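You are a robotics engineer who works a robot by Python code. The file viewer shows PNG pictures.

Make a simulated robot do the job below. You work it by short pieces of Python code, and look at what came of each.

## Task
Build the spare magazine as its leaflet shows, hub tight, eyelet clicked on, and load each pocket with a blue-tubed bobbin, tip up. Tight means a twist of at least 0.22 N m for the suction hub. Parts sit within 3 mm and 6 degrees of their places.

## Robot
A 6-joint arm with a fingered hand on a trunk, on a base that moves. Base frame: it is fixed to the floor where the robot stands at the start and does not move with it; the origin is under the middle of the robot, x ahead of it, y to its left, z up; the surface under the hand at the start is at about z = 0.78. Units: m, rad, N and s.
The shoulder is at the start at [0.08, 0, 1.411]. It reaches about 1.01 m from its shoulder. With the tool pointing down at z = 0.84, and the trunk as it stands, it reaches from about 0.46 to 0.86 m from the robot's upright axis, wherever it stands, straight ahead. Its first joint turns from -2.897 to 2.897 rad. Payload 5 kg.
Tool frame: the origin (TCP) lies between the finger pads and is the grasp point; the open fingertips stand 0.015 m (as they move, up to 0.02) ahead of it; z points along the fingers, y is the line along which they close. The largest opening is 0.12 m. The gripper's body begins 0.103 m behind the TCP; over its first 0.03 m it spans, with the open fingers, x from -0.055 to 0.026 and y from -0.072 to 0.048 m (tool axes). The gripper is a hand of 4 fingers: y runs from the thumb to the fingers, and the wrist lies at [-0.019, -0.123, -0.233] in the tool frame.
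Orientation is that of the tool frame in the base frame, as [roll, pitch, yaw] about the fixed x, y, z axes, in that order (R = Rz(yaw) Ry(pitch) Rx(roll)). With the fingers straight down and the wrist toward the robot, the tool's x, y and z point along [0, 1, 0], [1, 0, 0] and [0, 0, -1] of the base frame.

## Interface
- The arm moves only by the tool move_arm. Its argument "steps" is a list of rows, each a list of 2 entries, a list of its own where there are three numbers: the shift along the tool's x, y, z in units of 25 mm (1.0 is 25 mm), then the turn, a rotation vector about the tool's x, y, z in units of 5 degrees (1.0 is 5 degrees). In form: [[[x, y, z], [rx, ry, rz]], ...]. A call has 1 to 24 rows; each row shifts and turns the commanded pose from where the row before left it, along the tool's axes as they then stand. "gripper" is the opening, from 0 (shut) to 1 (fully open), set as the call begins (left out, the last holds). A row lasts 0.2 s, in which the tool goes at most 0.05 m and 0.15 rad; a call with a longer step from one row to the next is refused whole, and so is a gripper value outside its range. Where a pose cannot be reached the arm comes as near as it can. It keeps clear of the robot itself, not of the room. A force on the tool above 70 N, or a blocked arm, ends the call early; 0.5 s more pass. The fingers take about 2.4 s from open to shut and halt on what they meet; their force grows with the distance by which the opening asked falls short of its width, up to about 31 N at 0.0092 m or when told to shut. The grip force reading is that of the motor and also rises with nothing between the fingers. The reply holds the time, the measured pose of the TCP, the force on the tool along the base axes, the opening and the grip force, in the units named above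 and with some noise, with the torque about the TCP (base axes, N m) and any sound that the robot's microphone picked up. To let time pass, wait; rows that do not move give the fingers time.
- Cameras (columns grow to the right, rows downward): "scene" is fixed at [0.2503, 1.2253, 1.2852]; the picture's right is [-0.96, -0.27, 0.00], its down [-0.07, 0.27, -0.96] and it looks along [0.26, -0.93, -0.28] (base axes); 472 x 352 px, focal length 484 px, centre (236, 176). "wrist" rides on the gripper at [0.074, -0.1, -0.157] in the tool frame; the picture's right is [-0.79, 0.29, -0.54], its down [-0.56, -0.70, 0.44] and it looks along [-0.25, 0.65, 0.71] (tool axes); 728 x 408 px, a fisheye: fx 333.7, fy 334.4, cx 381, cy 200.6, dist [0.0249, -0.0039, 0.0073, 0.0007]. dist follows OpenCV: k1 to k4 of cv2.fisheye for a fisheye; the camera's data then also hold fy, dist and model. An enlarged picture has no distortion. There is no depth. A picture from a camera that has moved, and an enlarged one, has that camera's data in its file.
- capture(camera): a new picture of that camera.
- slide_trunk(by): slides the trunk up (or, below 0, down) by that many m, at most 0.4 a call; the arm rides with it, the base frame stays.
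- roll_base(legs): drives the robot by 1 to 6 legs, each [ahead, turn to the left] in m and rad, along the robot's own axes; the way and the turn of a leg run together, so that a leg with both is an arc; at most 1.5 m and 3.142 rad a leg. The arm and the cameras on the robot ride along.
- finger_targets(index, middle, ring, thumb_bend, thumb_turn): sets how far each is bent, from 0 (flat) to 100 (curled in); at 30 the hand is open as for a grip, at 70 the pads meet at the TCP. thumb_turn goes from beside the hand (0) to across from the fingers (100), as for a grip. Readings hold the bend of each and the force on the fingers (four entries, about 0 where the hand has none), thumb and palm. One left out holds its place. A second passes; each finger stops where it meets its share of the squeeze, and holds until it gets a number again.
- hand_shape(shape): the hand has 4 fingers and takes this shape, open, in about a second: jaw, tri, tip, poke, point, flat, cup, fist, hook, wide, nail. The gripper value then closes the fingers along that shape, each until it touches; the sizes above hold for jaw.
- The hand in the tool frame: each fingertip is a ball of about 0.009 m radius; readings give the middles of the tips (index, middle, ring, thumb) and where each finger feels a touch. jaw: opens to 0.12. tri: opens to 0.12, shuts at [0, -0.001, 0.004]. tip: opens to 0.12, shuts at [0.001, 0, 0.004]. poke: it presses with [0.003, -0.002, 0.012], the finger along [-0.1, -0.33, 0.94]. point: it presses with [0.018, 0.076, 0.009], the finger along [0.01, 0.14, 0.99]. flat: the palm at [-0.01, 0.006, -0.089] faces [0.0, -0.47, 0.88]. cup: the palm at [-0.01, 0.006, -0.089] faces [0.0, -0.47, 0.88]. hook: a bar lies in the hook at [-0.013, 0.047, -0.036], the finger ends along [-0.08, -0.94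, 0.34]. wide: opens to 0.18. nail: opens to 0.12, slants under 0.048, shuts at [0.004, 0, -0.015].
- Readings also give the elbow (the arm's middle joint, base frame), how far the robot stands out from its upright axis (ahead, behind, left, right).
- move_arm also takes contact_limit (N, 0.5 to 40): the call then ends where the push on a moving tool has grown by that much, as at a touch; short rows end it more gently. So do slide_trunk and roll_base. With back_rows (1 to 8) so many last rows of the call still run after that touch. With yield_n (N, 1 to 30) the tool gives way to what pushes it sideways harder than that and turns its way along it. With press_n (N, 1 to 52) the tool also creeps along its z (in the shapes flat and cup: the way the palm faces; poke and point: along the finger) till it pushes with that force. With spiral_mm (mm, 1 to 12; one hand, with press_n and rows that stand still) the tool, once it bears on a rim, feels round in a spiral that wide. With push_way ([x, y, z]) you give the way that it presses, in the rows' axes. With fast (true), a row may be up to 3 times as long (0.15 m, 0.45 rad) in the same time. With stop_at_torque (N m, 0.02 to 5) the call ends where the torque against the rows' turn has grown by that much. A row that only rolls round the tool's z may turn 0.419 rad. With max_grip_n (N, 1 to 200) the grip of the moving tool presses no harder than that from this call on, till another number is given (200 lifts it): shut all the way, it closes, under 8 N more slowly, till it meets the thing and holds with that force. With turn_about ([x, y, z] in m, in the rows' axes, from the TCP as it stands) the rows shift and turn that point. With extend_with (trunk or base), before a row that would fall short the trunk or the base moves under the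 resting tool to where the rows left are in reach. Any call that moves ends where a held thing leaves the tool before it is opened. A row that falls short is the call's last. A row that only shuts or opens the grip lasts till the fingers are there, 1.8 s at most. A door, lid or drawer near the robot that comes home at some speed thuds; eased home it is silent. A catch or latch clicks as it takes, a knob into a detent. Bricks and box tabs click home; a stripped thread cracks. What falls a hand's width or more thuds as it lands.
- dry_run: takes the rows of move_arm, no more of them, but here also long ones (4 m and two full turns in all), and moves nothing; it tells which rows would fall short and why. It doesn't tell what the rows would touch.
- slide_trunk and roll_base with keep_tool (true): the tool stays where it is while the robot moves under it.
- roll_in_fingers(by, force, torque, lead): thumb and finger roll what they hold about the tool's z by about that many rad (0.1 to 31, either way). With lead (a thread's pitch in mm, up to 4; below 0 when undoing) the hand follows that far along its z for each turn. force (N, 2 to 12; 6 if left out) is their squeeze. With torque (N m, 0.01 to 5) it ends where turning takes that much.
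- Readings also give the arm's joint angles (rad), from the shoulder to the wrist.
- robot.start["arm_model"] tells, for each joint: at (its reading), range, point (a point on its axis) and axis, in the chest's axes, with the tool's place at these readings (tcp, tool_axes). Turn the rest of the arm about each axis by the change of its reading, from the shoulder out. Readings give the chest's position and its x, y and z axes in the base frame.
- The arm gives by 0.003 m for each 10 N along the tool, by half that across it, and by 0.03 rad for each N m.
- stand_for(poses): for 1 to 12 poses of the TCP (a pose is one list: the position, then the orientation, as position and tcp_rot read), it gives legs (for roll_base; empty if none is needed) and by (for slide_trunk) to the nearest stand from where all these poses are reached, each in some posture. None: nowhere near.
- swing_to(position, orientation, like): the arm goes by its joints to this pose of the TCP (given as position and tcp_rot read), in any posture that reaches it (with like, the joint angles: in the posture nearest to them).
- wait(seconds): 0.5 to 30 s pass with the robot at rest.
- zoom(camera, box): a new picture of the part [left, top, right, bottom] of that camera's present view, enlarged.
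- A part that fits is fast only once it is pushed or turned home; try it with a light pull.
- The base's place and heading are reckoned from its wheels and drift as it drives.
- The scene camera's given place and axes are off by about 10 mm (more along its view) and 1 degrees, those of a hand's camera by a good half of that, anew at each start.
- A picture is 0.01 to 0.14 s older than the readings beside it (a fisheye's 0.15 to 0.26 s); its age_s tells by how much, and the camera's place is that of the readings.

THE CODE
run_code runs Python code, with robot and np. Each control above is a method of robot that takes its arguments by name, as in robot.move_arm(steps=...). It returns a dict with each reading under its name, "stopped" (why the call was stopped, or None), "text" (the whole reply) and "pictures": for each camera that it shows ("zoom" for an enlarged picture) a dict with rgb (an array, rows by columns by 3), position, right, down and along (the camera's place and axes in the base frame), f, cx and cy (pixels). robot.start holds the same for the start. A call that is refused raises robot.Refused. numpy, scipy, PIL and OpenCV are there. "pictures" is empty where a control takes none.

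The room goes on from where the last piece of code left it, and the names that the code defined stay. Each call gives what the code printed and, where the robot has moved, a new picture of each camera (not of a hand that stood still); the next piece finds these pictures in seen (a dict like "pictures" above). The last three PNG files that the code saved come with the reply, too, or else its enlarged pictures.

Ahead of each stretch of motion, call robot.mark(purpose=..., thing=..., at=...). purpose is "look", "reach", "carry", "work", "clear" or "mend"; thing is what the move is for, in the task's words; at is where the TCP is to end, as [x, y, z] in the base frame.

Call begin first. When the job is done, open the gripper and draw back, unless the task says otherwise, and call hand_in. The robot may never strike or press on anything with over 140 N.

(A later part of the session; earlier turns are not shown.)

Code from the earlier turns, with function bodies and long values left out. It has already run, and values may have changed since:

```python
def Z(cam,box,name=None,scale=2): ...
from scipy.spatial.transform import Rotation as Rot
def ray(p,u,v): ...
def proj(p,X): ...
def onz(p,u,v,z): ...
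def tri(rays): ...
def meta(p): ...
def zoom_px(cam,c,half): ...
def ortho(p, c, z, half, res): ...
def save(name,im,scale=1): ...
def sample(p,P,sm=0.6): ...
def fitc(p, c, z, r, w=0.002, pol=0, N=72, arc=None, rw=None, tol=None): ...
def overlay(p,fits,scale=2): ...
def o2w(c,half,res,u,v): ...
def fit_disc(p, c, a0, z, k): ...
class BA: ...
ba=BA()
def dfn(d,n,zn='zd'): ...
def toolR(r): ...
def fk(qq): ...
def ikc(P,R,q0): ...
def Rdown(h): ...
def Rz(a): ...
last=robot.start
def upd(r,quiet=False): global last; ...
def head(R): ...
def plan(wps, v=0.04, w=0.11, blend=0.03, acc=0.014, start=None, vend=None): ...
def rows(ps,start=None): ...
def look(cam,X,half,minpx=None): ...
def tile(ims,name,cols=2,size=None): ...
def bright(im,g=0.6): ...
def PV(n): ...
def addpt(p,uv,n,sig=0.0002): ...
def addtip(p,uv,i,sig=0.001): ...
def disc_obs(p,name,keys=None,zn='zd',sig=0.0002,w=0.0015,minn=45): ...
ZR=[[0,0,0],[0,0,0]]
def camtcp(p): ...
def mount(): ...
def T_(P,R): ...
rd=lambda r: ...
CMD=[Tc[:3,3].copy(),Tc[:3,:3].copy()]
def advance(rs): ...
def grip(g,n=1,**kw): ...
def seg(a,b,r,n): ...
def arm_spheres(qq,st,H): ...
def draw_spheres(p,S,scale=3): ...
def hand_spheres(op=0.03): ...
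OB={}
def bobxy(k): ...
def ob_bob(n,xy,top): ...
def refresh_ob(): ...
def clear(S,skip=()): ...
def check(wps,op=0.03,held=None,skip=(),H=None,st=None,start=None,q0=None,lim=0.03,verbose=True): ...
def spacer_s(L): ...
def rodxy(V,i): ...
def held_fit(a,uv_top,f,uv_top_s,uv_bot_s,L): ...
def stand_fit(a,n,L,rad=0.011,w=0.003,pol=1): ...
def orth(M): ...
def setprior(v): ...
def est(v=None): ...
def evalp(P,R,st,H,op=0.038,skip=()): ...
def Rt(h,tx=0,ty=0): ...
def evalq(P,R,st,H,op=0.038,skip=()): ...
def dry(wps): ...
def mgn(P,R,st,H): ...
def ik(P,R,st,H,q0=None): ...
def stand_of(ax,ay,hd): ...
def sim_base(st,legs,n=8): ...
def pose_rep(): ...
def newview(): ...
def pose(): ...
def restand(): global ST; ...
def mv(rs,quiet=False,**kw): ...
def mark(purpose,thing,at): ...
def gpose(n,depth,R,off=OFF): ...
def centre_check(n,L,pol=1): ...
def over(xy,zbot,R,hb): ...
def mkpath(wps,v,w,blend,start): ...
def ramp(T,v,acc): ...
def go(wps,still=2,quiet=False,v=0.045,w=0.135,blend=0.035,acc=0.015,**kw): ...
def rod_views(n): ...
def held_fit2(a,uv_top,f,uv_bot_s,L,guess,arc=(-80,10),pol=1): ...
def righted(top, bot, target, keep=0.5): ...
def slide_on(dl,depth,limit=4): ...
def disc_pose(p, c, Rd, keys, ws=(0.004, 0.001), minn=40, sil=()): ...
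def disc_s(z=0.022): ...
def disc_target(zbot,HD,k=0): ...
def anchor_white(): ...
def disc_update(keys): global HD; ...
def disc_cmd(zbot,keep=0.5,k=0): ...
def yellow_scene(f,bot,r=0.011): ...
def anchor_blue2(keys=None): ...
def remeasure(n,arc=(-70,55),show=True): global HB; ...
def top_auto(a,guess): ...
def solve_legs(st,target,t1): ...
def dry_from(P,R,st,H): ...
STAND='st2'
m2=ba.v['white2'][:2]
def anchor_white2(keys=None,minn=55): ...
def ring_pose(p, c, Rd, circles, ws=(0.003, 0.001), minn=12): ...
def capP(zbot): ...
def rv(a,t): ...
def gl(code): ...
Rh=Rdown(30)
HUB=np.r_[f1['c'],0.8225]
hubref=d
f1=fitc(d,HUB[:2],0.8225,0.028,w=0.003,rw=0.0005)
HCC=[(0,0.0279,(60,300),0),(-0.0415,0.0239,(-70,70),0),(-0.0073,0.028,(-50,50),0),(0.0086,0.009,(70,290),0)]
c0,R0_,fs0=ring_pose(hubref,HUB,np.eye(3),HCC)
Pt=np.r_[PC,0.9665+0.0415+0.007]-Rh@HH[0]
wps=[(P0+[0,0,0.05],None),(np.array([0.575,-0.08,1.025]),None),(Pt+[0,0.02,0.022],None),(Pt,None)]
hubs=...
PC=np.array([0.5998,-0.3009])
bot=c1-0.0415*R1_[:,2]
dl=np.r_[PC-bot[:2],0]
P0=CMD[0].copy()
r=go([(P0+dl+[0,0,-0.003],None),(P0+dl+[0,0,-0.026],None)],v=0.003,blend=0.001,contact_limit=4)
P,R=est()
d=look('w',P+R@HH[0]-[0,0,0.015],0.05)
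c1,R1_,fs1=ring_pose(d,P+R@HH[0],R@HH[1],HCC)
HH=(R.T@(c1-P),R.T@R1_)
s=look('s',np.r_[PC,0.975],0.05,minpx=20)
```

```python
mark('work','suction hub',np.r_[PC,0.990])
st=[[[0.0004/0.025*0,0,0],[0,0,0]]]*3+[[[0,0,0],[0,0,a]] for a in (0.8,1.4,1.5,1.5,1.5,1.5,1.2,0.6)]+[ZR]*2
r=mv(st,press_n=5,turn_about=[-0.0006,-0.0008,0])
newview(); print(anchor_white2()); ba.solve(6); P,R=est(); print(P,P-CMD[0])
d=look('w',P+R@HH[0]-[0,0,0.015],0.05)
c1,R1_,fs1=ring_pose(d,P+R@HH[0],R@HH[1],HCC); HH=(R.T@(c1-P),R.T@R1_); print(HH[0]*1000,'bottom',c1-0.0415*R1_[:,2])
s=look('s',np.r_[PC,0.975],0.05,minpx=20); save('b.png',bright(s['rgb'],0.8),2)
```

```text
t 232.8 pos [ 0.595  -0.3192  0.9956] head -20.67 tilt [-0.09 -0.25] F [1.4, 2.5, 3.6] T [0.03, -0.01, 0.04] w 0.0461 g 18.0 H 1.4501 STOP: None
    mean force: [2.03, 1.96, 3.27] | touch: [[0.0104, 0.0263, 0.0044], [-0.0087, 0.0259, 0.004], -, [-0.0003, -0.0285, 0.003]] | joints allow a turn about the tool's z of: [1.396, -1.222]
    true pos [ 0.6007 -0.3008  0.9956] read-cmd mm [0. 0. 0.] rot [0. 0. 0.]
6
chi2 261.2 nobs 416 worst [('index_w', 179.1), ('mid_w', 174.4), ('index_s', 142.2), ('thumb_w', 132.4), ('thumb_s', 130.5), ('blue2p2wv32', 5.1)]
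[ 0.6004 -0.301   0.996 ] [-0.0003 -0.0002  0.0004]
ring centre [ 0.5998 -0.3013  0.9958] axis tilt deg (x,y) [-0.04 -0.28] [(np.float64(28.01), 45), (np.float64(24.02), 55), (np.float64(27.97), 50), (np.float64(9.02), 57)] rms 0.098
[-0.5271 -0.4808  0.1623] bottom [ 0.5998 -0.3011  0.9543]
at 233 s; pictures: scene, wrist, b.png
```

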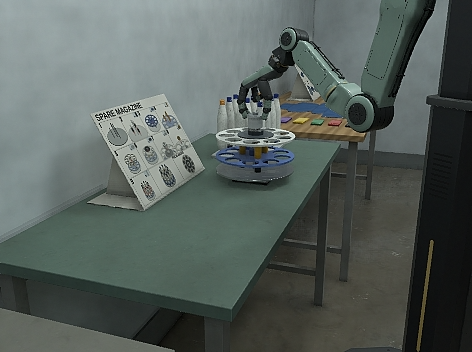

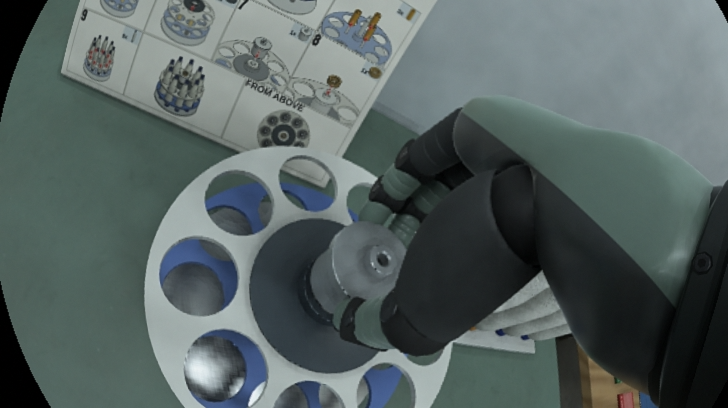

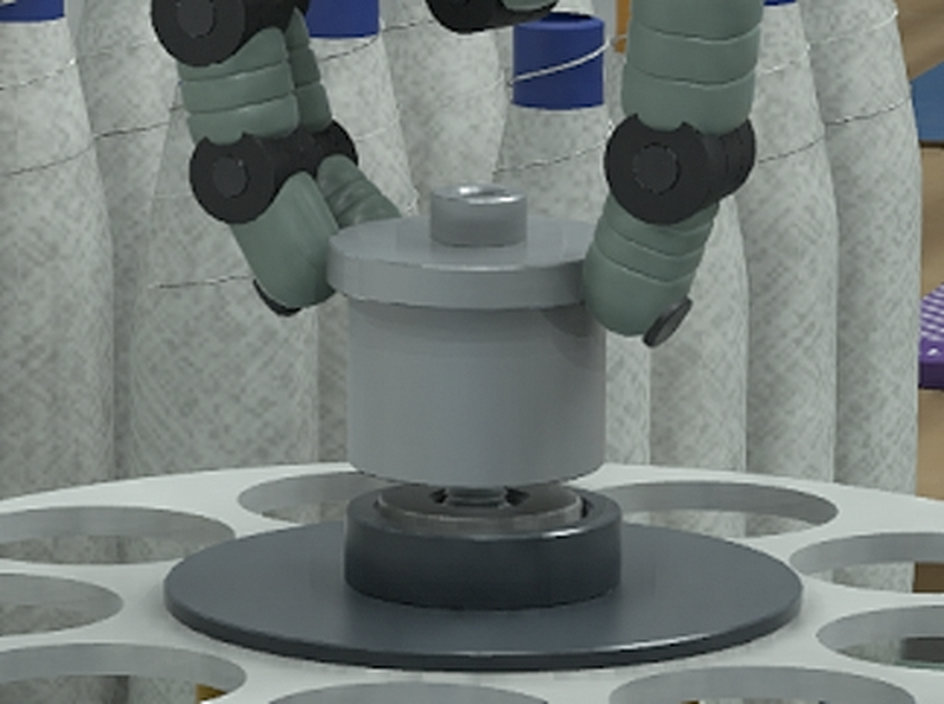

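```python
sref=s
r=upd(robot.hand_shape(shape='tip')); print(r['fingertips'])
r=upd(robot.roll_in_fingers(by=24,force=8,torque=0.32,lead=1.75)); print(r['text']); CMD[0],CMD[1]=pose()
s=look('s',np.r_[PC,0.975],0.05,minpx=20); save('b.png',bright(s['rgb'],0.8),2)
```

```text
t 233.7 pos [ 0.5962 -0.3307  0.9788] head -21.23 tilt [1.01 0.87] F [15.8, -28.6, -30.1] T [0.93, 0.17, -0.05] w 0.1136 g 0.2 H 1.4501 STOP: None
    touch: [-, [-0.0107, 0.0087, -0.0124], -, -]
[[0.001, 0.0677, 0.0033], [-0.0138, 0.0145, -0.0159], [-0.0328, -0.0078, -0.0668], [0.001, -0.0654, 0.0034]]
t 245.7 pos [ 0.5957 -0.3414  0.9599] head -20.52 tilt [4.63 0.44] F [-4.0, -1.7, -0.1] T [-0.02, 0.0, 0.06] w 0.0681 g 8.8 H 1.4504 STOP: the jaws are shut, and hold nothing
    mean force: [-1.59, -5.64, -11.81] | touch: [-, -, -, [0.0006, -0.0232, 0.0033]] | fingers rolled: 0.0 | strokes: 0 | stopped: the jaws are shut, and hold nothing
time_s: 245.7
position: [0.5957, -0.3414, 0.9599]
tcp_rot: [-3.106, -0.073, 1.21]
contact_force: [-4.0, -1.7, -0.1]
mean force: [-1.59, -5.64, -11.81]
wrist_torque: [-0.02, 0.0, 0.06]
gripper_width: 0.0681
grasp_force: 8.8
shape: tip
bend: [45.0, 100.0, 100.0, 58.0, 100.0]
finger forces: [0.0, 0.0, 0.0, 0.0, 5.2, 0.0]
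fingertips: [[0.0004, 0.0446, 0.0067], [-0.0108, -0.0035, -0.0683], [-0.0336, -0.0056, -0.0779], [-0.0029, -0.0255, 0.003]]
touch: [-, -, -, [0.0006, -0.0232, 0.0033]]
joint angles: [0.016, 0.195, 0.0, 1.897, 0.276, -1.539, -0.298]
elbow: [0.2428, -0.1199, 1.0622]
trunk travel left (down, up): [-0.73, 0.11]
robot x, y, heading: [0.0975, 0.0128, -0.742]
stands out: [0.67, 0.296, 0.338, 0.338]
chest position: [0.1004, 0.0123, 1.4504]
chest axes: [[0.7401, -0.6725, 0.0003], [0.6725, 0.7401, 0.0006], [-0.0007, -0.0002, 1.0]]
fingers rolled: 0.0
strokes: 0
stopped: the jaws are shut, and hold nothing
at 246 s; pictures: scene, wrist, b.png
```

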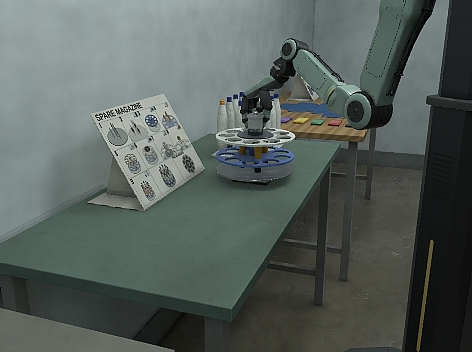

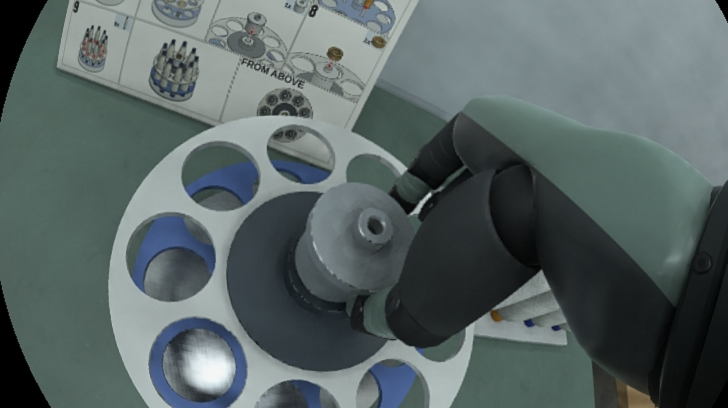

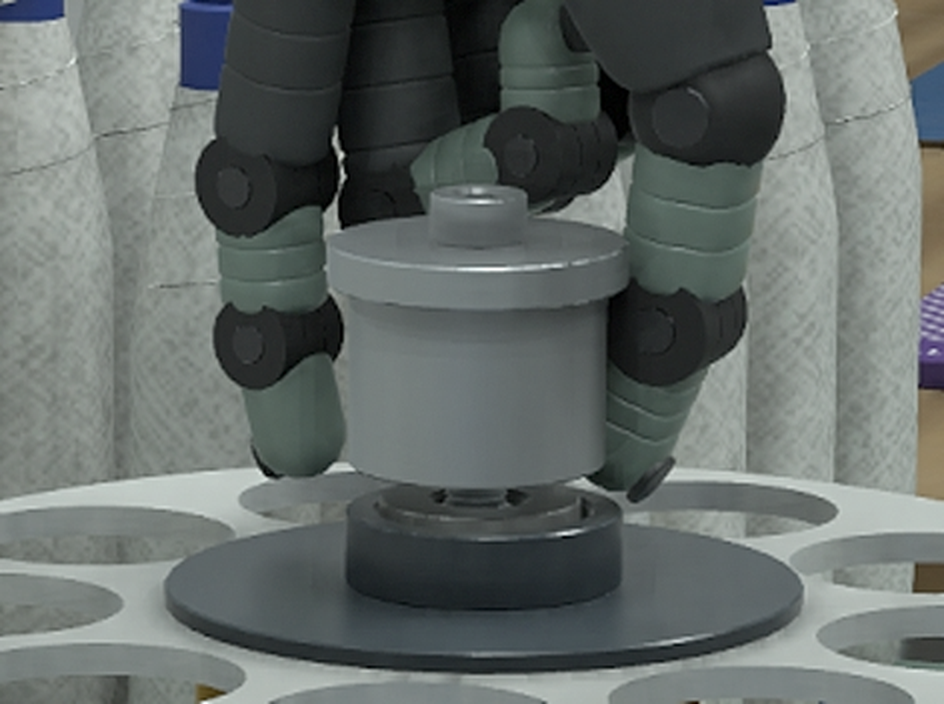

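```python
newview(); print(anchor_white2()); ba.solve(6); P,R=est(); print(P,pose()[0],head(R))
hubc=np.r_[0.5998,-0.3013,0.9958]
print('flange top in tool',R.T@(hubc-P),'bottom',R.T@(hubc-[0,0,0.0415]-P))
d=look('w',hubc-[0,0,0.015],0.05)
c1,R1_,fs1=ring_pose(d,hubc,np.eye(3),HCC)
save('ov.png',bright(overlay(d,fs1,1),0.8))
dd=look('w',np.r_[m2,0.9285],0.13); cw_,Rw_,_=disc_pose(dd,np.r_[m2,0.9285],Rz(ba.v['white2'][2]),['p%d'%i for i in range(9)])
print(robot.dry_run(steps=[ZR])['text'])
```

```text
5
chi2 269.9 nobs 421 worst [('index_w', 179.3), ('mid_w', 174.6), ('index_s', 142.5), ('thumb_w', 132.3), ('thumb_s', 130.8), ('blue2p2wv32', 5.1)]
[ 0.5998 -0.3284  0.9592] [ 0.6018 -0.323   0.9599] -19.51474870435369
flange top in tool [ 0.0284 -0.0104 -0.0341] bottom [ 0.025  -0.0089  0.0073]
ring centre [ 0.6004 -0.2996  0.9974] axis tilt deg (x,y) [0.44 0.56] [(np.float64(27.98), 44), (np.float64(24.04), 70), (np.float64(28.05), 66), (np.float64(8.78), 63)] rms 0.107
disc centre [ 0.5995 -0.3008  0.9292] rot deg [-0.54  0.17 -4.69] n 7 rms 0.083
every row is in reach
fingertips at the last pose, as now bent (base frame): [[0.609, -0.343, 0.955], [0.591, -0.356, 1.027], [0.581, -0.377, 1.033], [0.596, -0.349, 0.958]]
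at 253 s; pictures: scene, wrist, ov.png
```

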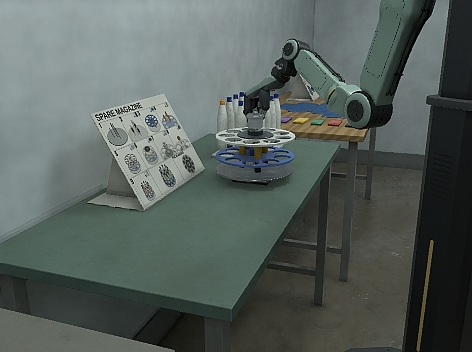

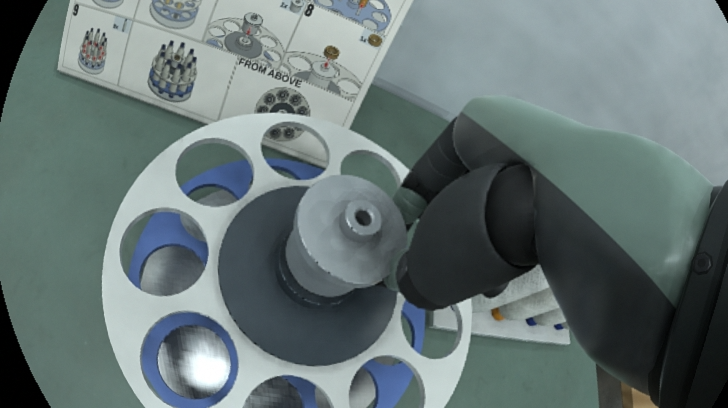

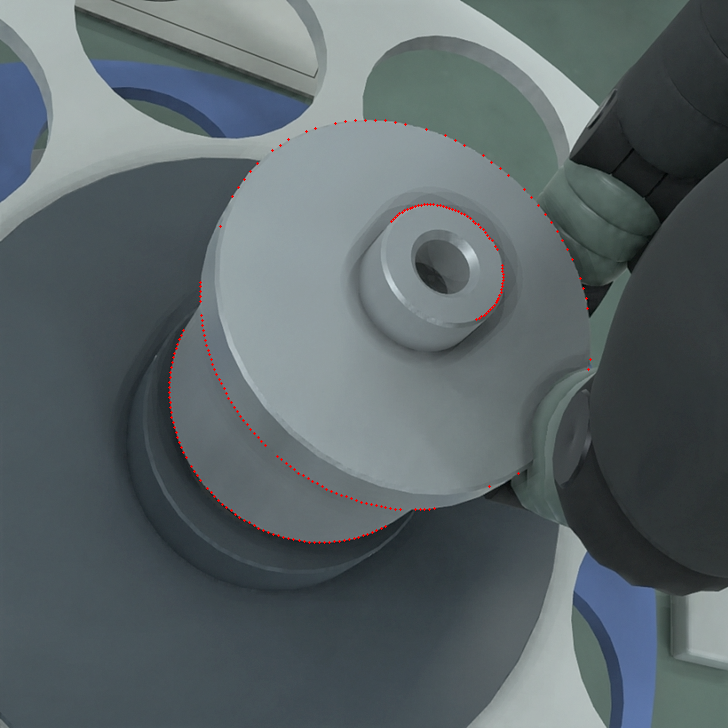

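```python
r=upd(robot.wait(seconds=0.5)); print(r['text'])
CMD[0],CMD[1]=pose(); newview(); print(anchor_white2()); ba.solve(6); P,R=est(); print(P,pose()[0],head(R))
print('flange top in tool',R.T@(hubc-P),'bottom',R.T@(hubc-[0,0,0.0415]-P))
s=look('s',np.r_[PC,0.985],0.07,minpx=20); save('b.png',bright(s['rgb'],0.8),2)
```

```text
t 255.4 pos [ 0.5929 -0.3468  0.9583] head -20.31 tilt [5.53 0.24] F [-10.6, -15.1, -1.4] T [0.53, -0.38, 0.28] w 0.0126 g 18.1 H 1.449 STOP: None
    mean force: [-10.49, -15.19, -1.35] | touch: [-, -, -, [0.001, -0.0148, -0.036]]
time_s: 255.4
position: [0.5929, -0.3468, 0.9583]
tcp_rot: [-3.104, -0.089, 1.213]
contact_force: [-10.6, -15.1, -1.4]
mean force: [-10.49, -15.19, -1.35]
wrist_torque: [0.53, -0.38, 0.28]
gripper_width: 0.0126
grasp_force: 18.1
shape: tip
bend: [70.0, 100.0, 100.0, 70.0, 100.0]
finger forces: [0.1, 0.1, 0.0, 0.1, 22.0, 0.0]
fingertips: [[0.0016, 0.0132, 0.0019], [-0.0107, -0.0021, -0.0694], [-0.0336, -0.0056, -0.0779], [-0.0081, 0.0024, -0.001]]
touch: [-, -, -, [0.001, -0.0148, -0.036]]
joint angles: [0.031, 0.201, 0.0, 1.887, 0.298, -1.545, -0.309]
elbow: [0.2462, -0.124, 1.0615]
trunk travel left (down, up): [-0.73, 0.11]
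robot x, y, heading: [0.0975, 0.0128, -0.742]
stands out: [0.673, 0.296, 0.338, 0.338]
chest position: [0.0997, 0.0092, 1.449]
chest axes: [[0.74, -0.6726, -0.0005], [0.6726, 0.74, 0.0025], [-0.0013, -0.0022, 1.0]]
6
chi2 272.7 nobs 427 worst [('index_w', 179.3), ('mid_w', 174.6), ('index_s', 142.6), ('thumb_w', 132.3), ('thumb_s', 130.9), ('blue2p2wv32', 5.1)]
[ 0.5996 -0.329   0.9585] [ 0.5991 -0.3284  0.9583] -19.3878245736552
flange top in tool [ 0.0294 -0.0104 -0.0344] bottom [ 0.0257 -0.0089  0.0069]
at 258 s; pictures: scene, wrist, b.png
```

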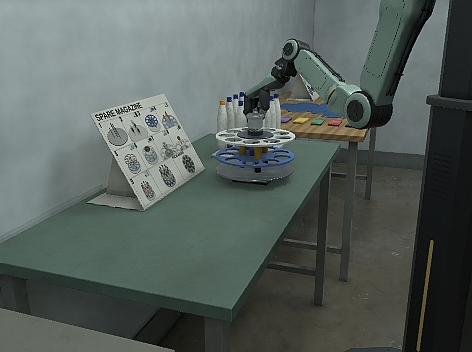

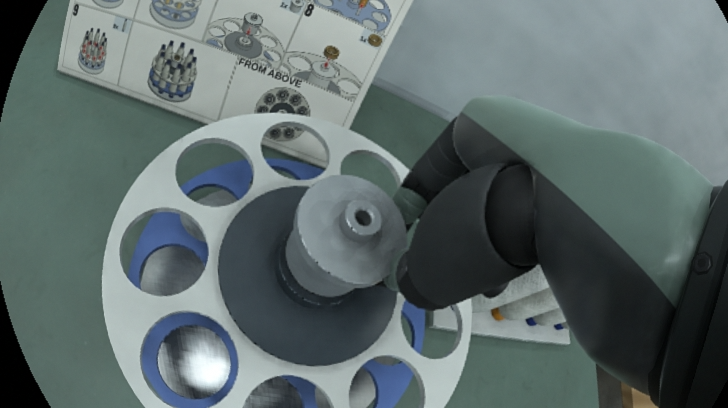

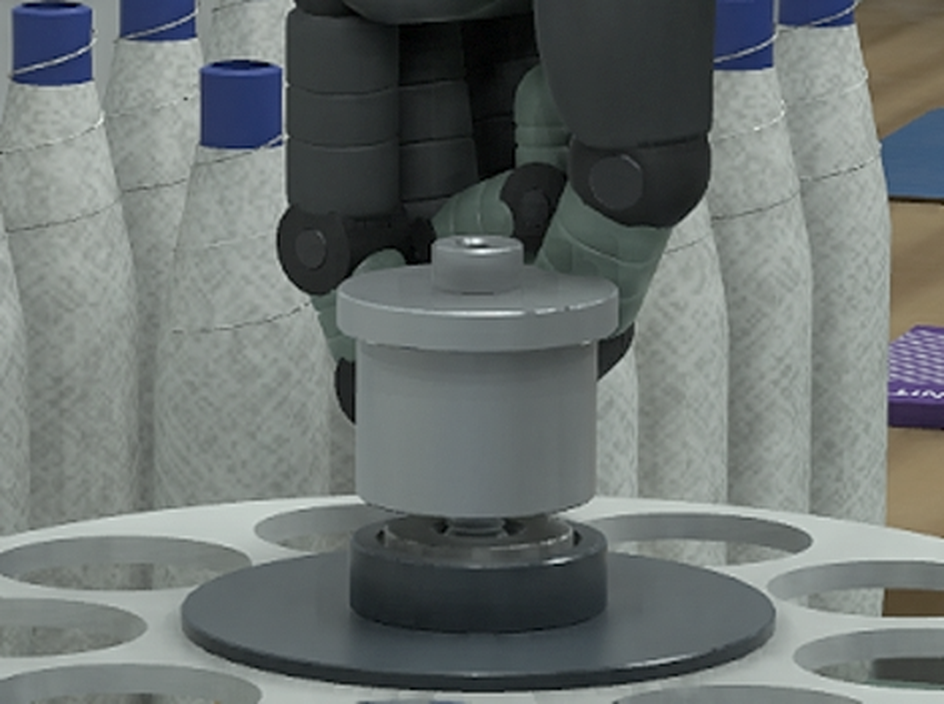

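```python
import re,ast
def cmd_from_dry():
    tx=robot.dry_run(steps=[ZR])['text']; W=np.array(ast.literal_eval(tx.split('(base frame): ')[1].split('\n')[0])); T=np.array(last['fingertips'])
    Rr,_=Rot.align_vectors(W-W.mean(0),T-T.mean(0)); Rr=Rr.as_matrix(); p=W.mean(0)-Rr@T.mean(0); s_=ba.v[STAND]
    return Rz(s_[2])@p+np.r_[s_[:2],0],Rz(s_[2])@Rr
Pc,Rc=cmd_from_dry(); print(Pc,pose()[0],np.degrees(Rot.from_matrix(Rc@pose()[1].T).as_rotvec()))
mark('mend','suction hub',np.r_[PC,0.996])
r=mv([[[-0.3,0,-0.05],[0,0,0]],[[-0.35,0,-0.1],[0,0,0]],[[-0.2,0,-0.1],[0,0,0]],ZR,ZR]); print(r['fingertips'],r['finger forces'])
Pc,Rc=cmd_from_dry(); print(Pc,pose()[0],np.degrees(Rot.from_matrix(Rc@pose()[1].T).as_rotvec()))
CMD[0],CMD[1]=pose(); newview(); print(anchor_white2()); ba.solve(6); P,R=est(); print(P,pose()[0],head(R))
print('flange top in tool',R.T@(hubc-P))
```

```text
[ 0.6021 -0.3222  0.9578] [ 0.5991 -0.3284  0.9583] [-0.8429 -0.0375  2.4951]
t 262.0 pos [ 0.5904 -0.3614  0.9616] head -20.48 tilt [4.78 0.99] F [0.0, 0.0, 0.3] T [0.02, 0.04, 0.03] w 0.003 g 0.0 H 1.4509 STOP: None
    mean force: [0.09, 0.13, 0.11] | joints allow a turn about the tool's z of: [1.571, -1.222]
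    true pos [ 0.5968 -0.3431  0.9616] read-cmd mm [ 4.8  5.9 -1. ] rot [-0.76  0.76 -0.13]
[[0.0023, 0.0153, 0.0043], [-0.0105, -0.0045, -0.0558], [-0.0331, -0.0079, -0.0648], [0.0003, -0.0061, 0.0032]] [0.0, 0.0, 0.0, 0.0, 0.0, 0.0]
[ 0.5947 -0.3432  0.962 ] [ 0.5968 -0.3431  0.9616] [0.1502 0.6408 0.0277]
6
chi2 275.6 nobs 433 worst [('index_w', 179.3), ('mid_w', 174.6), ('index_s', 142.5), ('thumb_w', 132.3), ('thumb_s', 130.8), ('blue2p2wv32', 5.1)]
[ 0.5955 -0.343   0.9623] [ 0.5968 -0.3431  0.9616] -19.55092113174522
flange top in tool [ 0.043  -0.0115 -0.0299]
at 262 s; pictures: scene, wrist, 403_zoom.png
```

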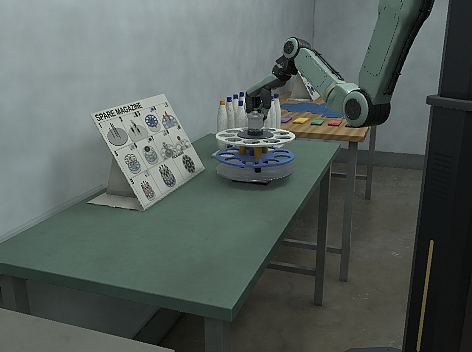

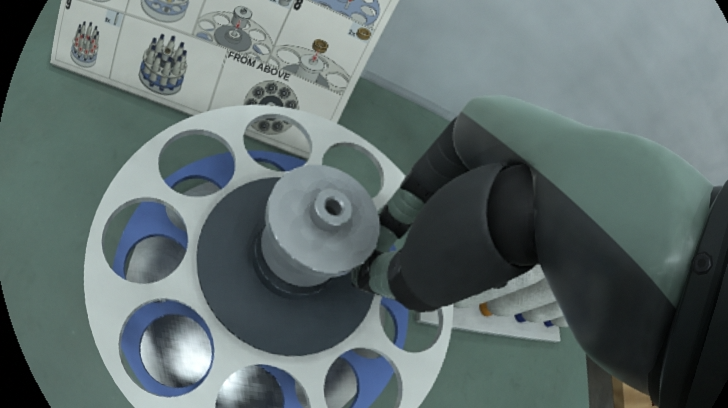

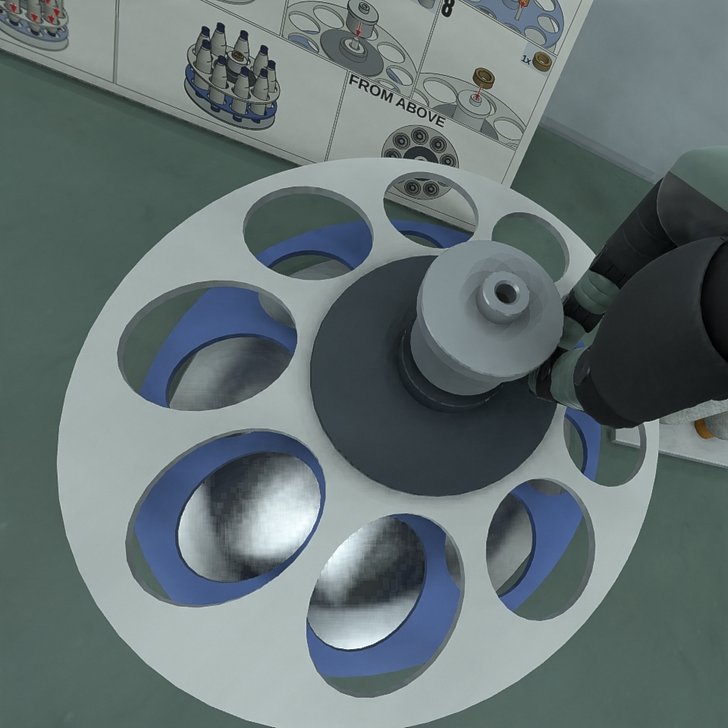

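```python
d=look('w',hubc-[0,0,0.015],0.05); c1,R1_,fs1=ring_pose(d,hubc,np.eye(3),HCC)
CMD[0]=0.5*(Pc+P); CMD[1]=R.copy()
Rk=Rdown(-20); Pt=np.r_[0.5998,-0.3011,0.9962]-Rk@np.array([0.001,0.001,0])
P0=CMD[0].copy()
r=go([(P0+[0,-0.002,0.03],Rk),(P0+[0,0.0,0.038],Rk),(Pt,Rk)],v=0.008,w=0.03,blend=0.012,acc=0.004,gripper=0.75,contact_limit=6)
print(r['fingertips'])
newview(); print(anchor_white2()); ba.solve(6); P,R=est(); print(P,P-CMD[0],head(R),np.degrees(R[:2,2]))
d=look('w',hubc-[0,0,0.015],0.05); c1,R1_,fs1=ring_pose(d,hubc,np.eye(3),HCC); print('flange top in tool',R.T@(c1-P)*1000)
save('ov.png',bright(overlay(d,fs1,1),0.8))
s=look('s',np.r_[PC,0.975],0.05,minpx=20); save('b.png',bright(s['rgb'],0.8),2)
```

```text
ring centre [ 0.6002 -0.3008  0.9968] axis tilt deg (x,y) [ 0.32 -0.05] [(np.float64(27.98), 55), (np.float64(24.03), 71), (np.float64(28.03), 64), (np.float64(8.76), 60)] rms 0.114
t 265.8 pos [ 0.5925 -0.3211  0.9976] head -20.67 tilt [ 0.18 -0.35] F [0.0, 0.5, -0.4] T [0.01, 0.0, -0.01] w 0.0912 g 0.1 H 1.4509 STOP: None
    mean force: [-0.01, -0.29, 0.08] | joints allow a turn about the tool's z of: [1.396, -1.047]
    true pos [ 0.5982 -0.3027  0.9976] read-cmd mm [-0.3 -1.   1.4] rot [ 0.18 -0.34  0.26]
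[[0.0002, 0.0542, 0.0042], [-0.0105, -0.0045, -0.0558], [-0.0331, -0.0079, -0.0648], [-0.0004, -0.0553, 0.0041]]
5
chi2 278.0 nobs 438 worst [('index_w', 205.0), ('mid_w', 199.0), ('index_s', 166.6), ('thumb_s', 154.0), ('thumb_w', 144.5), ('blue2p2wv32', 5.1)]
[ 0.5986 -0.3022  0.9969] [ 0.0001 -0.0005  0.0007] -19.73243070749511 [0.3251 0.2073]
ring centre [ 0.5998 -0.3008  0.9976] axis tilt deg (x,y) [ 0.17 -0.19] [(np.float64(28.13), 49), (np.float64(23.97), 68), (np.float64(27.94), 62), (np.float64(9.02), 59)] rms 0.107
flange top in tool [ 1.6846  0.7333 -0.7131]
at 266 s; pictures: scene, wrist, ov.png, b.png
```

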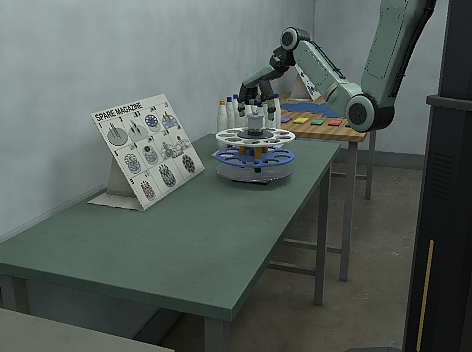

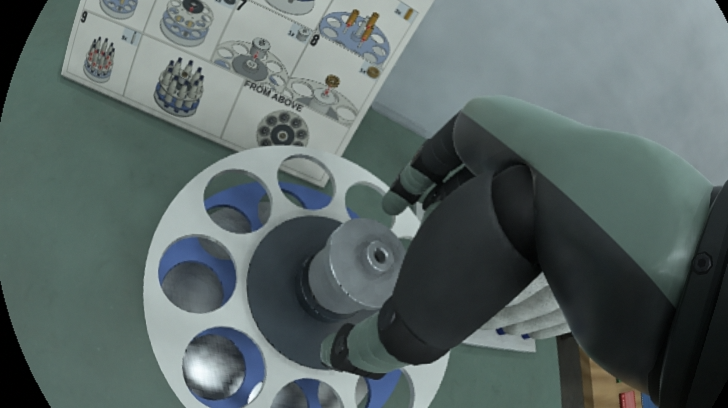

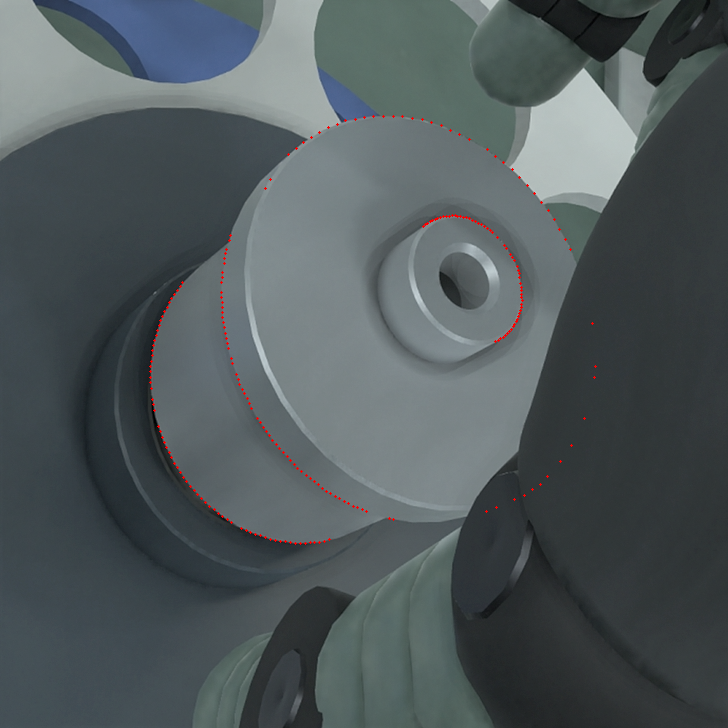

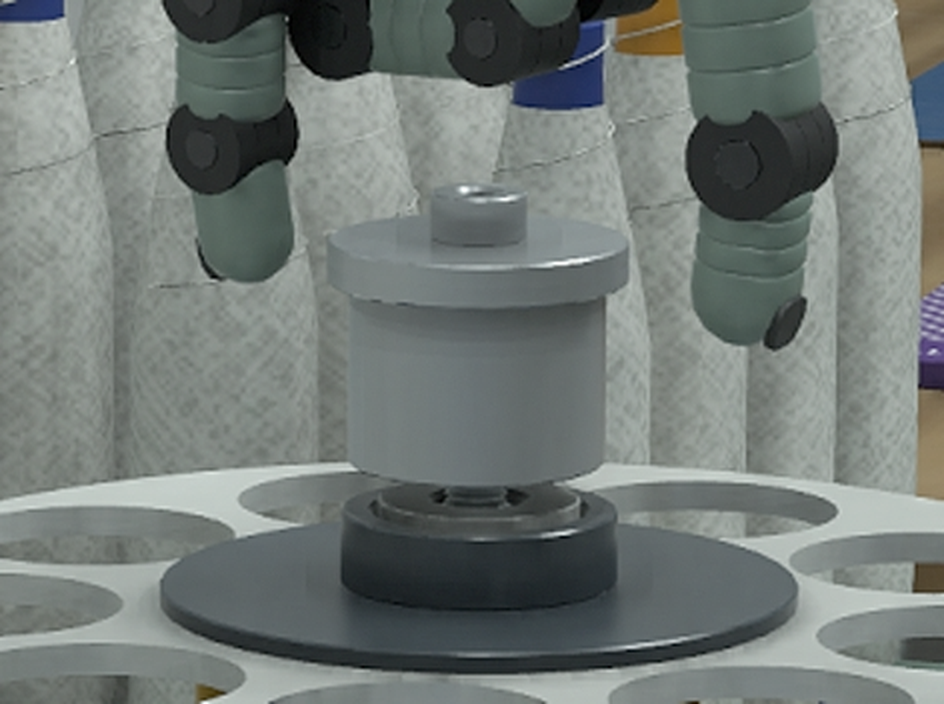

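```python
sref=s
mark('work','suction hub',np.r_[PC,0.990])
r=mv([[[0.0012/0.025,0.0005/0.025,-0.0003/0.025],[0,0,0]]]+[ZR]*6,gripper=0.0,max_grip_n=9); print(r['fingertips'],r['finger forces'])
if 0.045<r['gripper_width']<0.06 and np.linalg.norm(r['contact_force'])<6:
    r=upd(robot.roll_in_fingers(by=6.3,force=8,torque=0.32,lead=1.75)); print(r['fingertips']); CMD[0],CMD[1]=pose()
s=look('s',np.r_[PC,0.975],0.05,minpx=20); save('b.png',bright(s['rgb'],0.8),2)
```

```text
t 267.7 pos [ 0.5933 -0.3197  0.9966] head -20.67 tilt [ 0.18 -0.35] F [1.0, 0.1, 0.9] T [0.0, 0.01, -0.01] w 0.0514 g 5.7 H 1.4509 STOP: None
    mean force: [0.1, -0.1, -0.21] | touch: [[0.0, 0.0278, 0.0045], -, -, [0.0001, -0.0267, 0.0039]] | joints allow a turn about the tool's z of: [1.396, -1.222]
    true pos [ 0.599  -0.3013  0.9966] read-cmd mm [-0.4 -0.6  0.1] rot [ 0.18 -0.34  0.26]
[[0.0, 0.0349, 0.0046], [-0.0105, -0.0045, -0.0558], [-0.0331, -0.0079, -0.0648], [0.0, -0.036, 0.0045]] [2.1, 0.1, 0.0, 0.0, 1.1, 0.1]
t 292.0 pos [ 0.593  -0.3195  0.9942] head -20.67 tilt [ 0.22 -0.24] F [-0.4, 0.5, -1.2] T [0.02, 0.01, -0.02] w 0.0537 g 0.0 H 1.4509 STOP: None
    fingers rolled: 6.301 | strokes: 12
[[0.0102, 0.0375, 0.0055], [-0.0124, -0.0027, -0.0477], [-0.0327, -0.0071, -0.0566], [-0.0107, -0.0373, 0.0029]]
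at 292 s; pictures: scene, wrist, b.png
```

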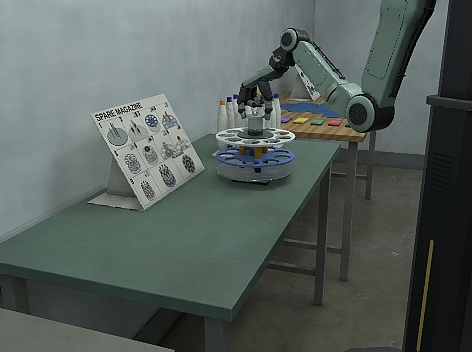

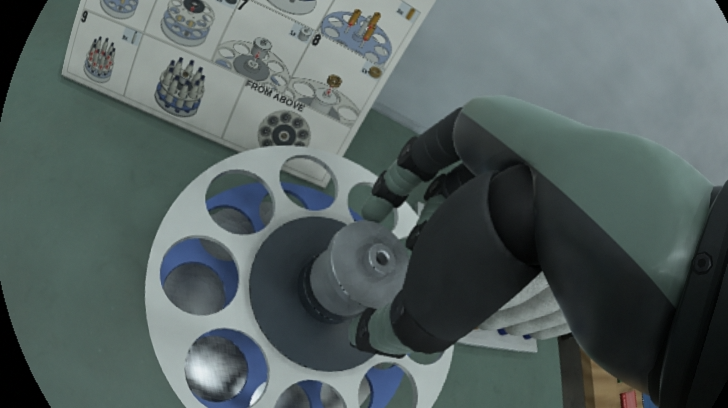

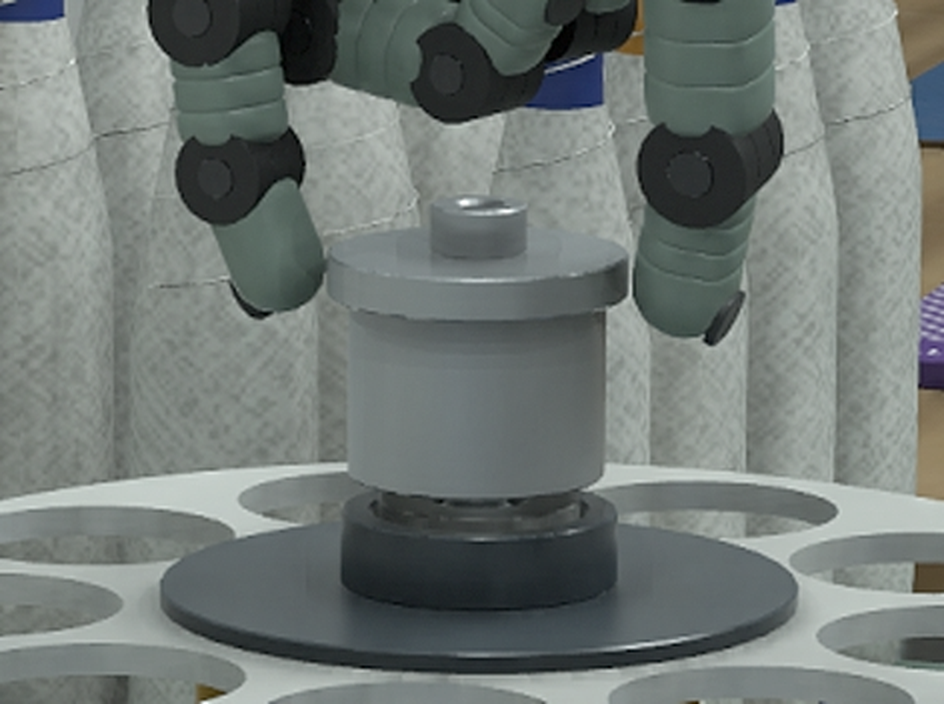

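```python
r=upd(robot.roll_in_fingers(by=15.5,force=8,torque=0.32,lead=2.2)); print(r['text']); CMD[0],CMD[1]=pose()
s=look('s',np.r_[PC,0.975],0.05,minpx=20); save('b.png',bright(s['rgb'],0.8),2)
```

```text
t 352.0 pos [ 0.5927 -0.3195  0.9891] head -54.59 tilt [ 0.08 -0.15] F [0.0, 0.4, -0.3] T [0.0, -0.03, 0.02] w 0.0657 g 0.0 H 1.4509 STOP: None
    mean force: [-0.66, -0.6, -0.04] | fingers rolled: 15.499 | strokes: 25
time_s: 352.0
position: [0.5927, -0.3195, 0.9891]
tcp_rot: [-3.142, -0.003, 0.618]
contact_force: [0.0, 0.4, -0.3]
mean force: [-0.66, -0.6, -0.04]
wrist_torque: [0.0, -0.03, 0.02]
gripper_width: 0.0657
grasp_force: 0.0
shape: tip
bend: [47.0, 93.0, 95.0, 48.0, 100.0]
finger forces: [0.0, 0.0, 0.0, 0.0, 0.0, 0.1]
fingertips: [[0.0003, 0.0424, 0.0044], [-0.0113, -0.0054, -0.0561], [-0.0328, -0.0094, -0.066], [-0.0005, -0.0432, 0.0036]]
joint angles: [-0.23, 0.143, 0.0, 2.061, -0.26, -1.606, 0.358]
elbow: [0.2456, -0.089, 1.0519]
trunk travel left (down, up): [-0.73, 0.11]
robot x, y, heading: [0.0975, 0.0128, -0.742]
stands out: [0.654, 0.296, 0.338, 0.338]
chest position: [0.102, 0.0126, 1.4509]
chest axes: [[0.7401, -0.6725, 0.0], [0.6725, 0.7401, 0.0], [0.0, 0.0, 1.0]]
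fingers rolled: 15.499
strokes: 25
at 352 s; pictures: scene, wrist, b.png
```

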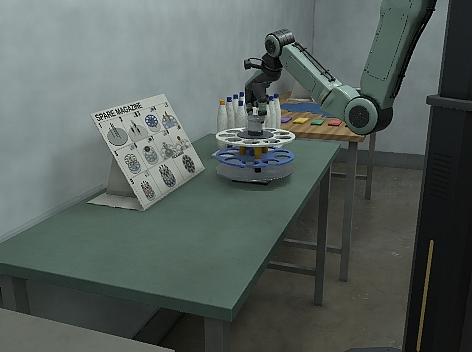

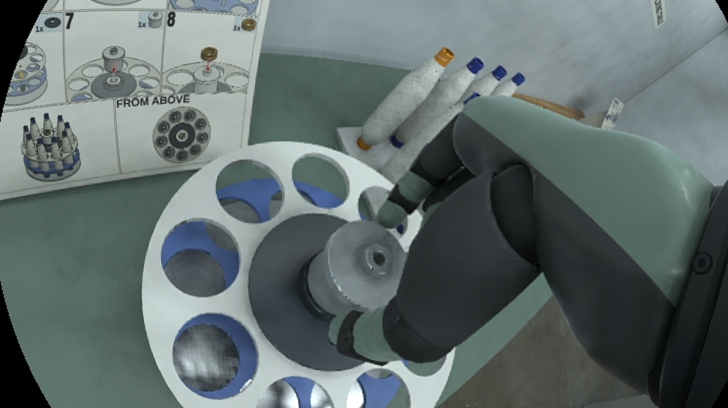

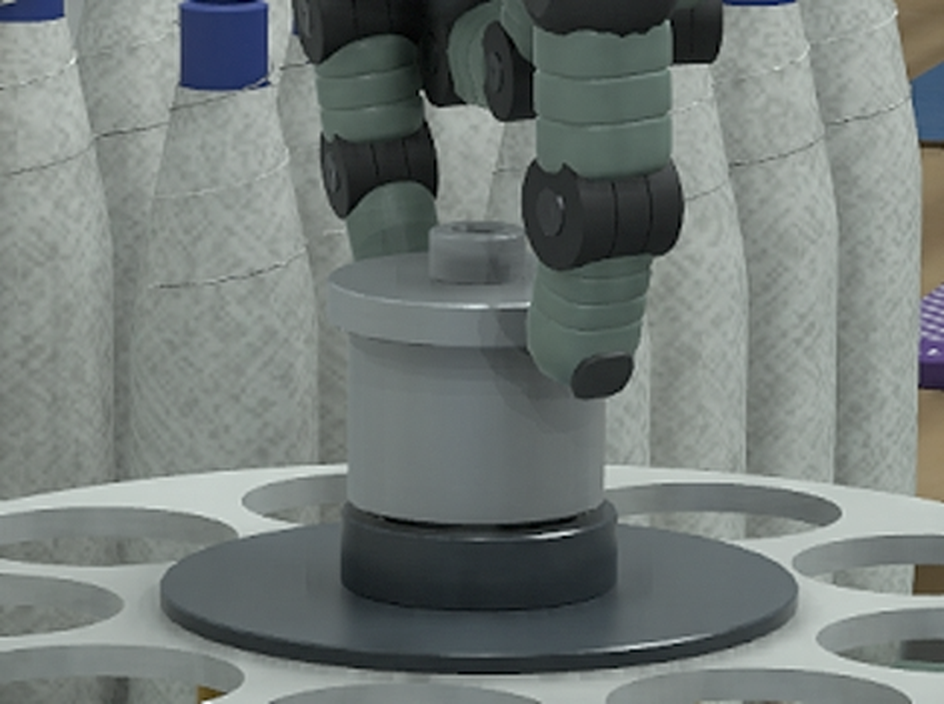

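```python
newview(); print(anchor_white2()); ba.solve(6); P,R=est(); print(P,P-CMD[0],head(R),np.degrees(R[:2,2]))
hubc=np.r_[0.5998,-0.301,0.990]
d=look('w',hubc-[0,0,0.015],0.05); c1,R1_,fs1=ring_pose(d,hubc,np.eye(3),HCC); print('flange top in tool',R.T@(c1-P)*1000,'bottom',c1[2]-0.0415, ba.v['zd3'])
save('ov.png',bright(overlay(d,fs1,1),0.8))
s2=look('s',np.r_[PC,0.95],0.03,minpx=14); save('b.png',bright(s2['rgb'],0.6),2)
print(cmd_from_dry()[0])
```

```text
4
chi2 290.7 nobs 442 worst [('index_w', 205.0), ('mid_w', 199.0), ('index_s', 166.6), ('thumb_s', 154.0), ('thumb_w', 144.4), ('blue2p2wv32', 5.1)]
[ 0.5992 -0.3023  0.9899] [ 0.0008 -0.0012  0.0008] -53.580716547049626 [0.1489 0.0776]
ring centre [ 0.5999 -0.3008  0.9899] axis tilt deg (x,y) [ 0.   -0.15] [(np.float64(27.86), 38), (np.float64(23.98), 62), (np.float64(28.0), 59), (np.float64(9.02), 52)] rms 0.064
flange top in tool [ 1.453  -0.7629 -0.0261] bottom 0.9484258991576459 [0.9288]
[ 0.5985 -0.3024  0.99  ]
at 352 s; pictures: scene, wrist, ov.png, b.png
```

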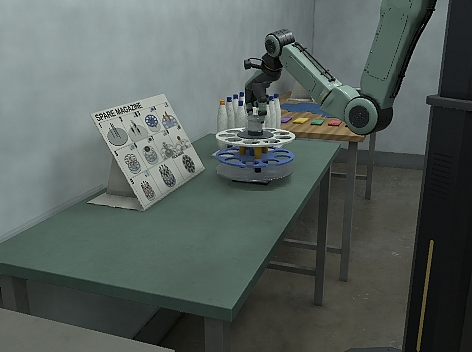

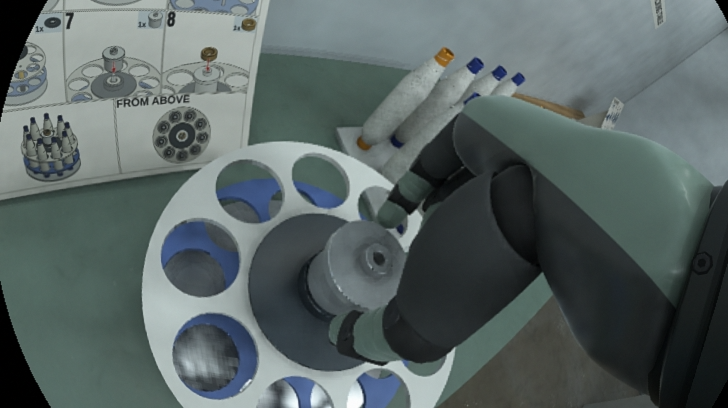

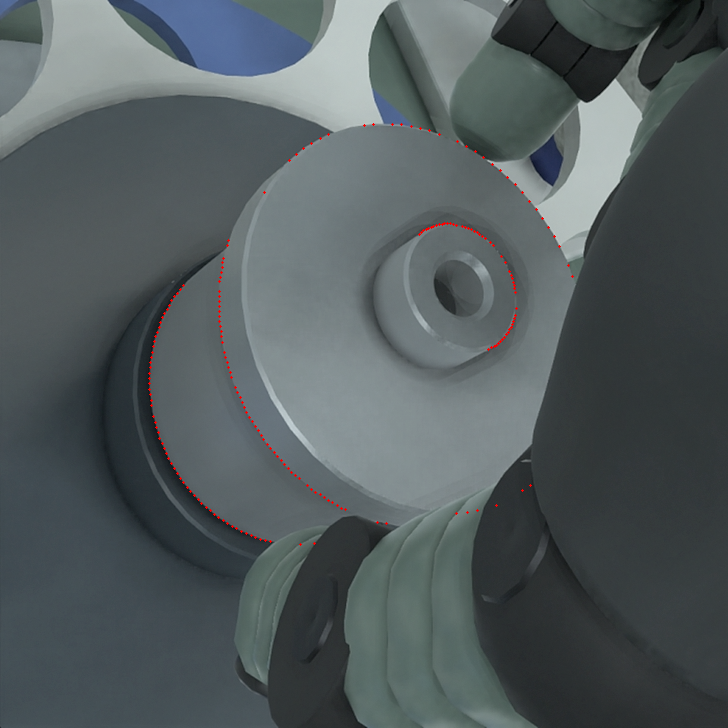

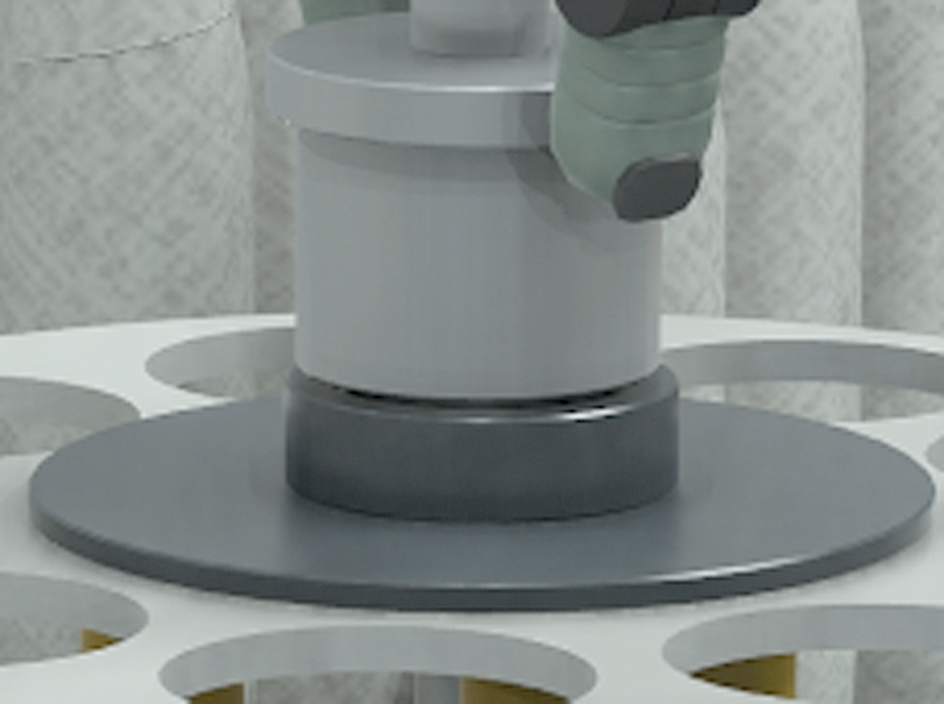

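```python
CMD[0]=cmd_from_dry()[0]
r=mv([[[0.0012/0.025,-0.0003/0.025,0],[0,0,0]]]+[ZR]*4,gripper=0.0,max_grip_n=24); print(r['fingertips'],r['finger forces'])
if 0.042<r['gripper_width']<0.06 and np.linalg.norm(r['contact_force'])<8:
    r=mv([[[0,0,0],[0,0,0.35]]]*21+[ZR]*2,stop_at_torque=0.32); print(r['fingertips'],r['finger forces'])
```

```text
t 353.5 pos [ 0.593  -0.3201  0.9911] head -54.71 tilt [ 0.09 -0.07] F [0.6, -1.3, -0.3] T [0.01, 0.01, -0.03] w 0.0474 g 23.9 H 1.4509 STOP: None
    mean force: [-0.12, -0.15, 0.21] | touch: [[-0.0002, 0.026, 0.005], -, -, [0.0005, -0.0286, 0.0036]] | joints allow a turn about the tool's z of: [0.873, -1.745]
    true pos [ 0.5987 -0.3017  0.9911] read-cmd mm [-0.6 -0.3  1.1] rot [ 0.01  0.08 -0.11]
[[-0.0004, 0.0324, 0.0053], [-0.0115, -0.0046, -0.0622], [-0.0324, -0.0079, -0.0705], [0.0002, -0.0361, 0.0024]] [22.2, 0.0, 0.0, 0.0, 21.4, 0.0]
t 355.4 pos [ 0.5932 -0.3199  0.9912] head -62.61 tilt [ 0.24 -0.39] F [-0.5, -0.1, 1.4] T [-0.03, -0.03, 0.36] w 0.0465 g 24.1 H 1.4509 STOP: stopped in row 6: the torque grew by the amount asked; the commanded pose is now the measured one
    touch: [[0.0022, 0.0265, 0.0055], -, -, [-0.0026, -0.0282, 0.0032]] | joints allow a turn about the tool's z of: [0.698, -1.92] | stopped in row 6: the torque grew by the amount asked; the commanded pose is now the measured one
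    true pos [ 0.5989 -0.3015  0.9912] read-cmd mm [0. 0. 0.] rot [0. 0. 0.]
[[0.0017, 0.0321, 0.0049], [-0.0115, -0.0032, -0.0686], [-0.0332, -0.0045, -0.0778], [-0.0031, -0.035, 0.0029]] [23.4, 0.0, 0.0, 0.1, 22.7, 0.0]
at 355 s; pictures: scene, wrist
```

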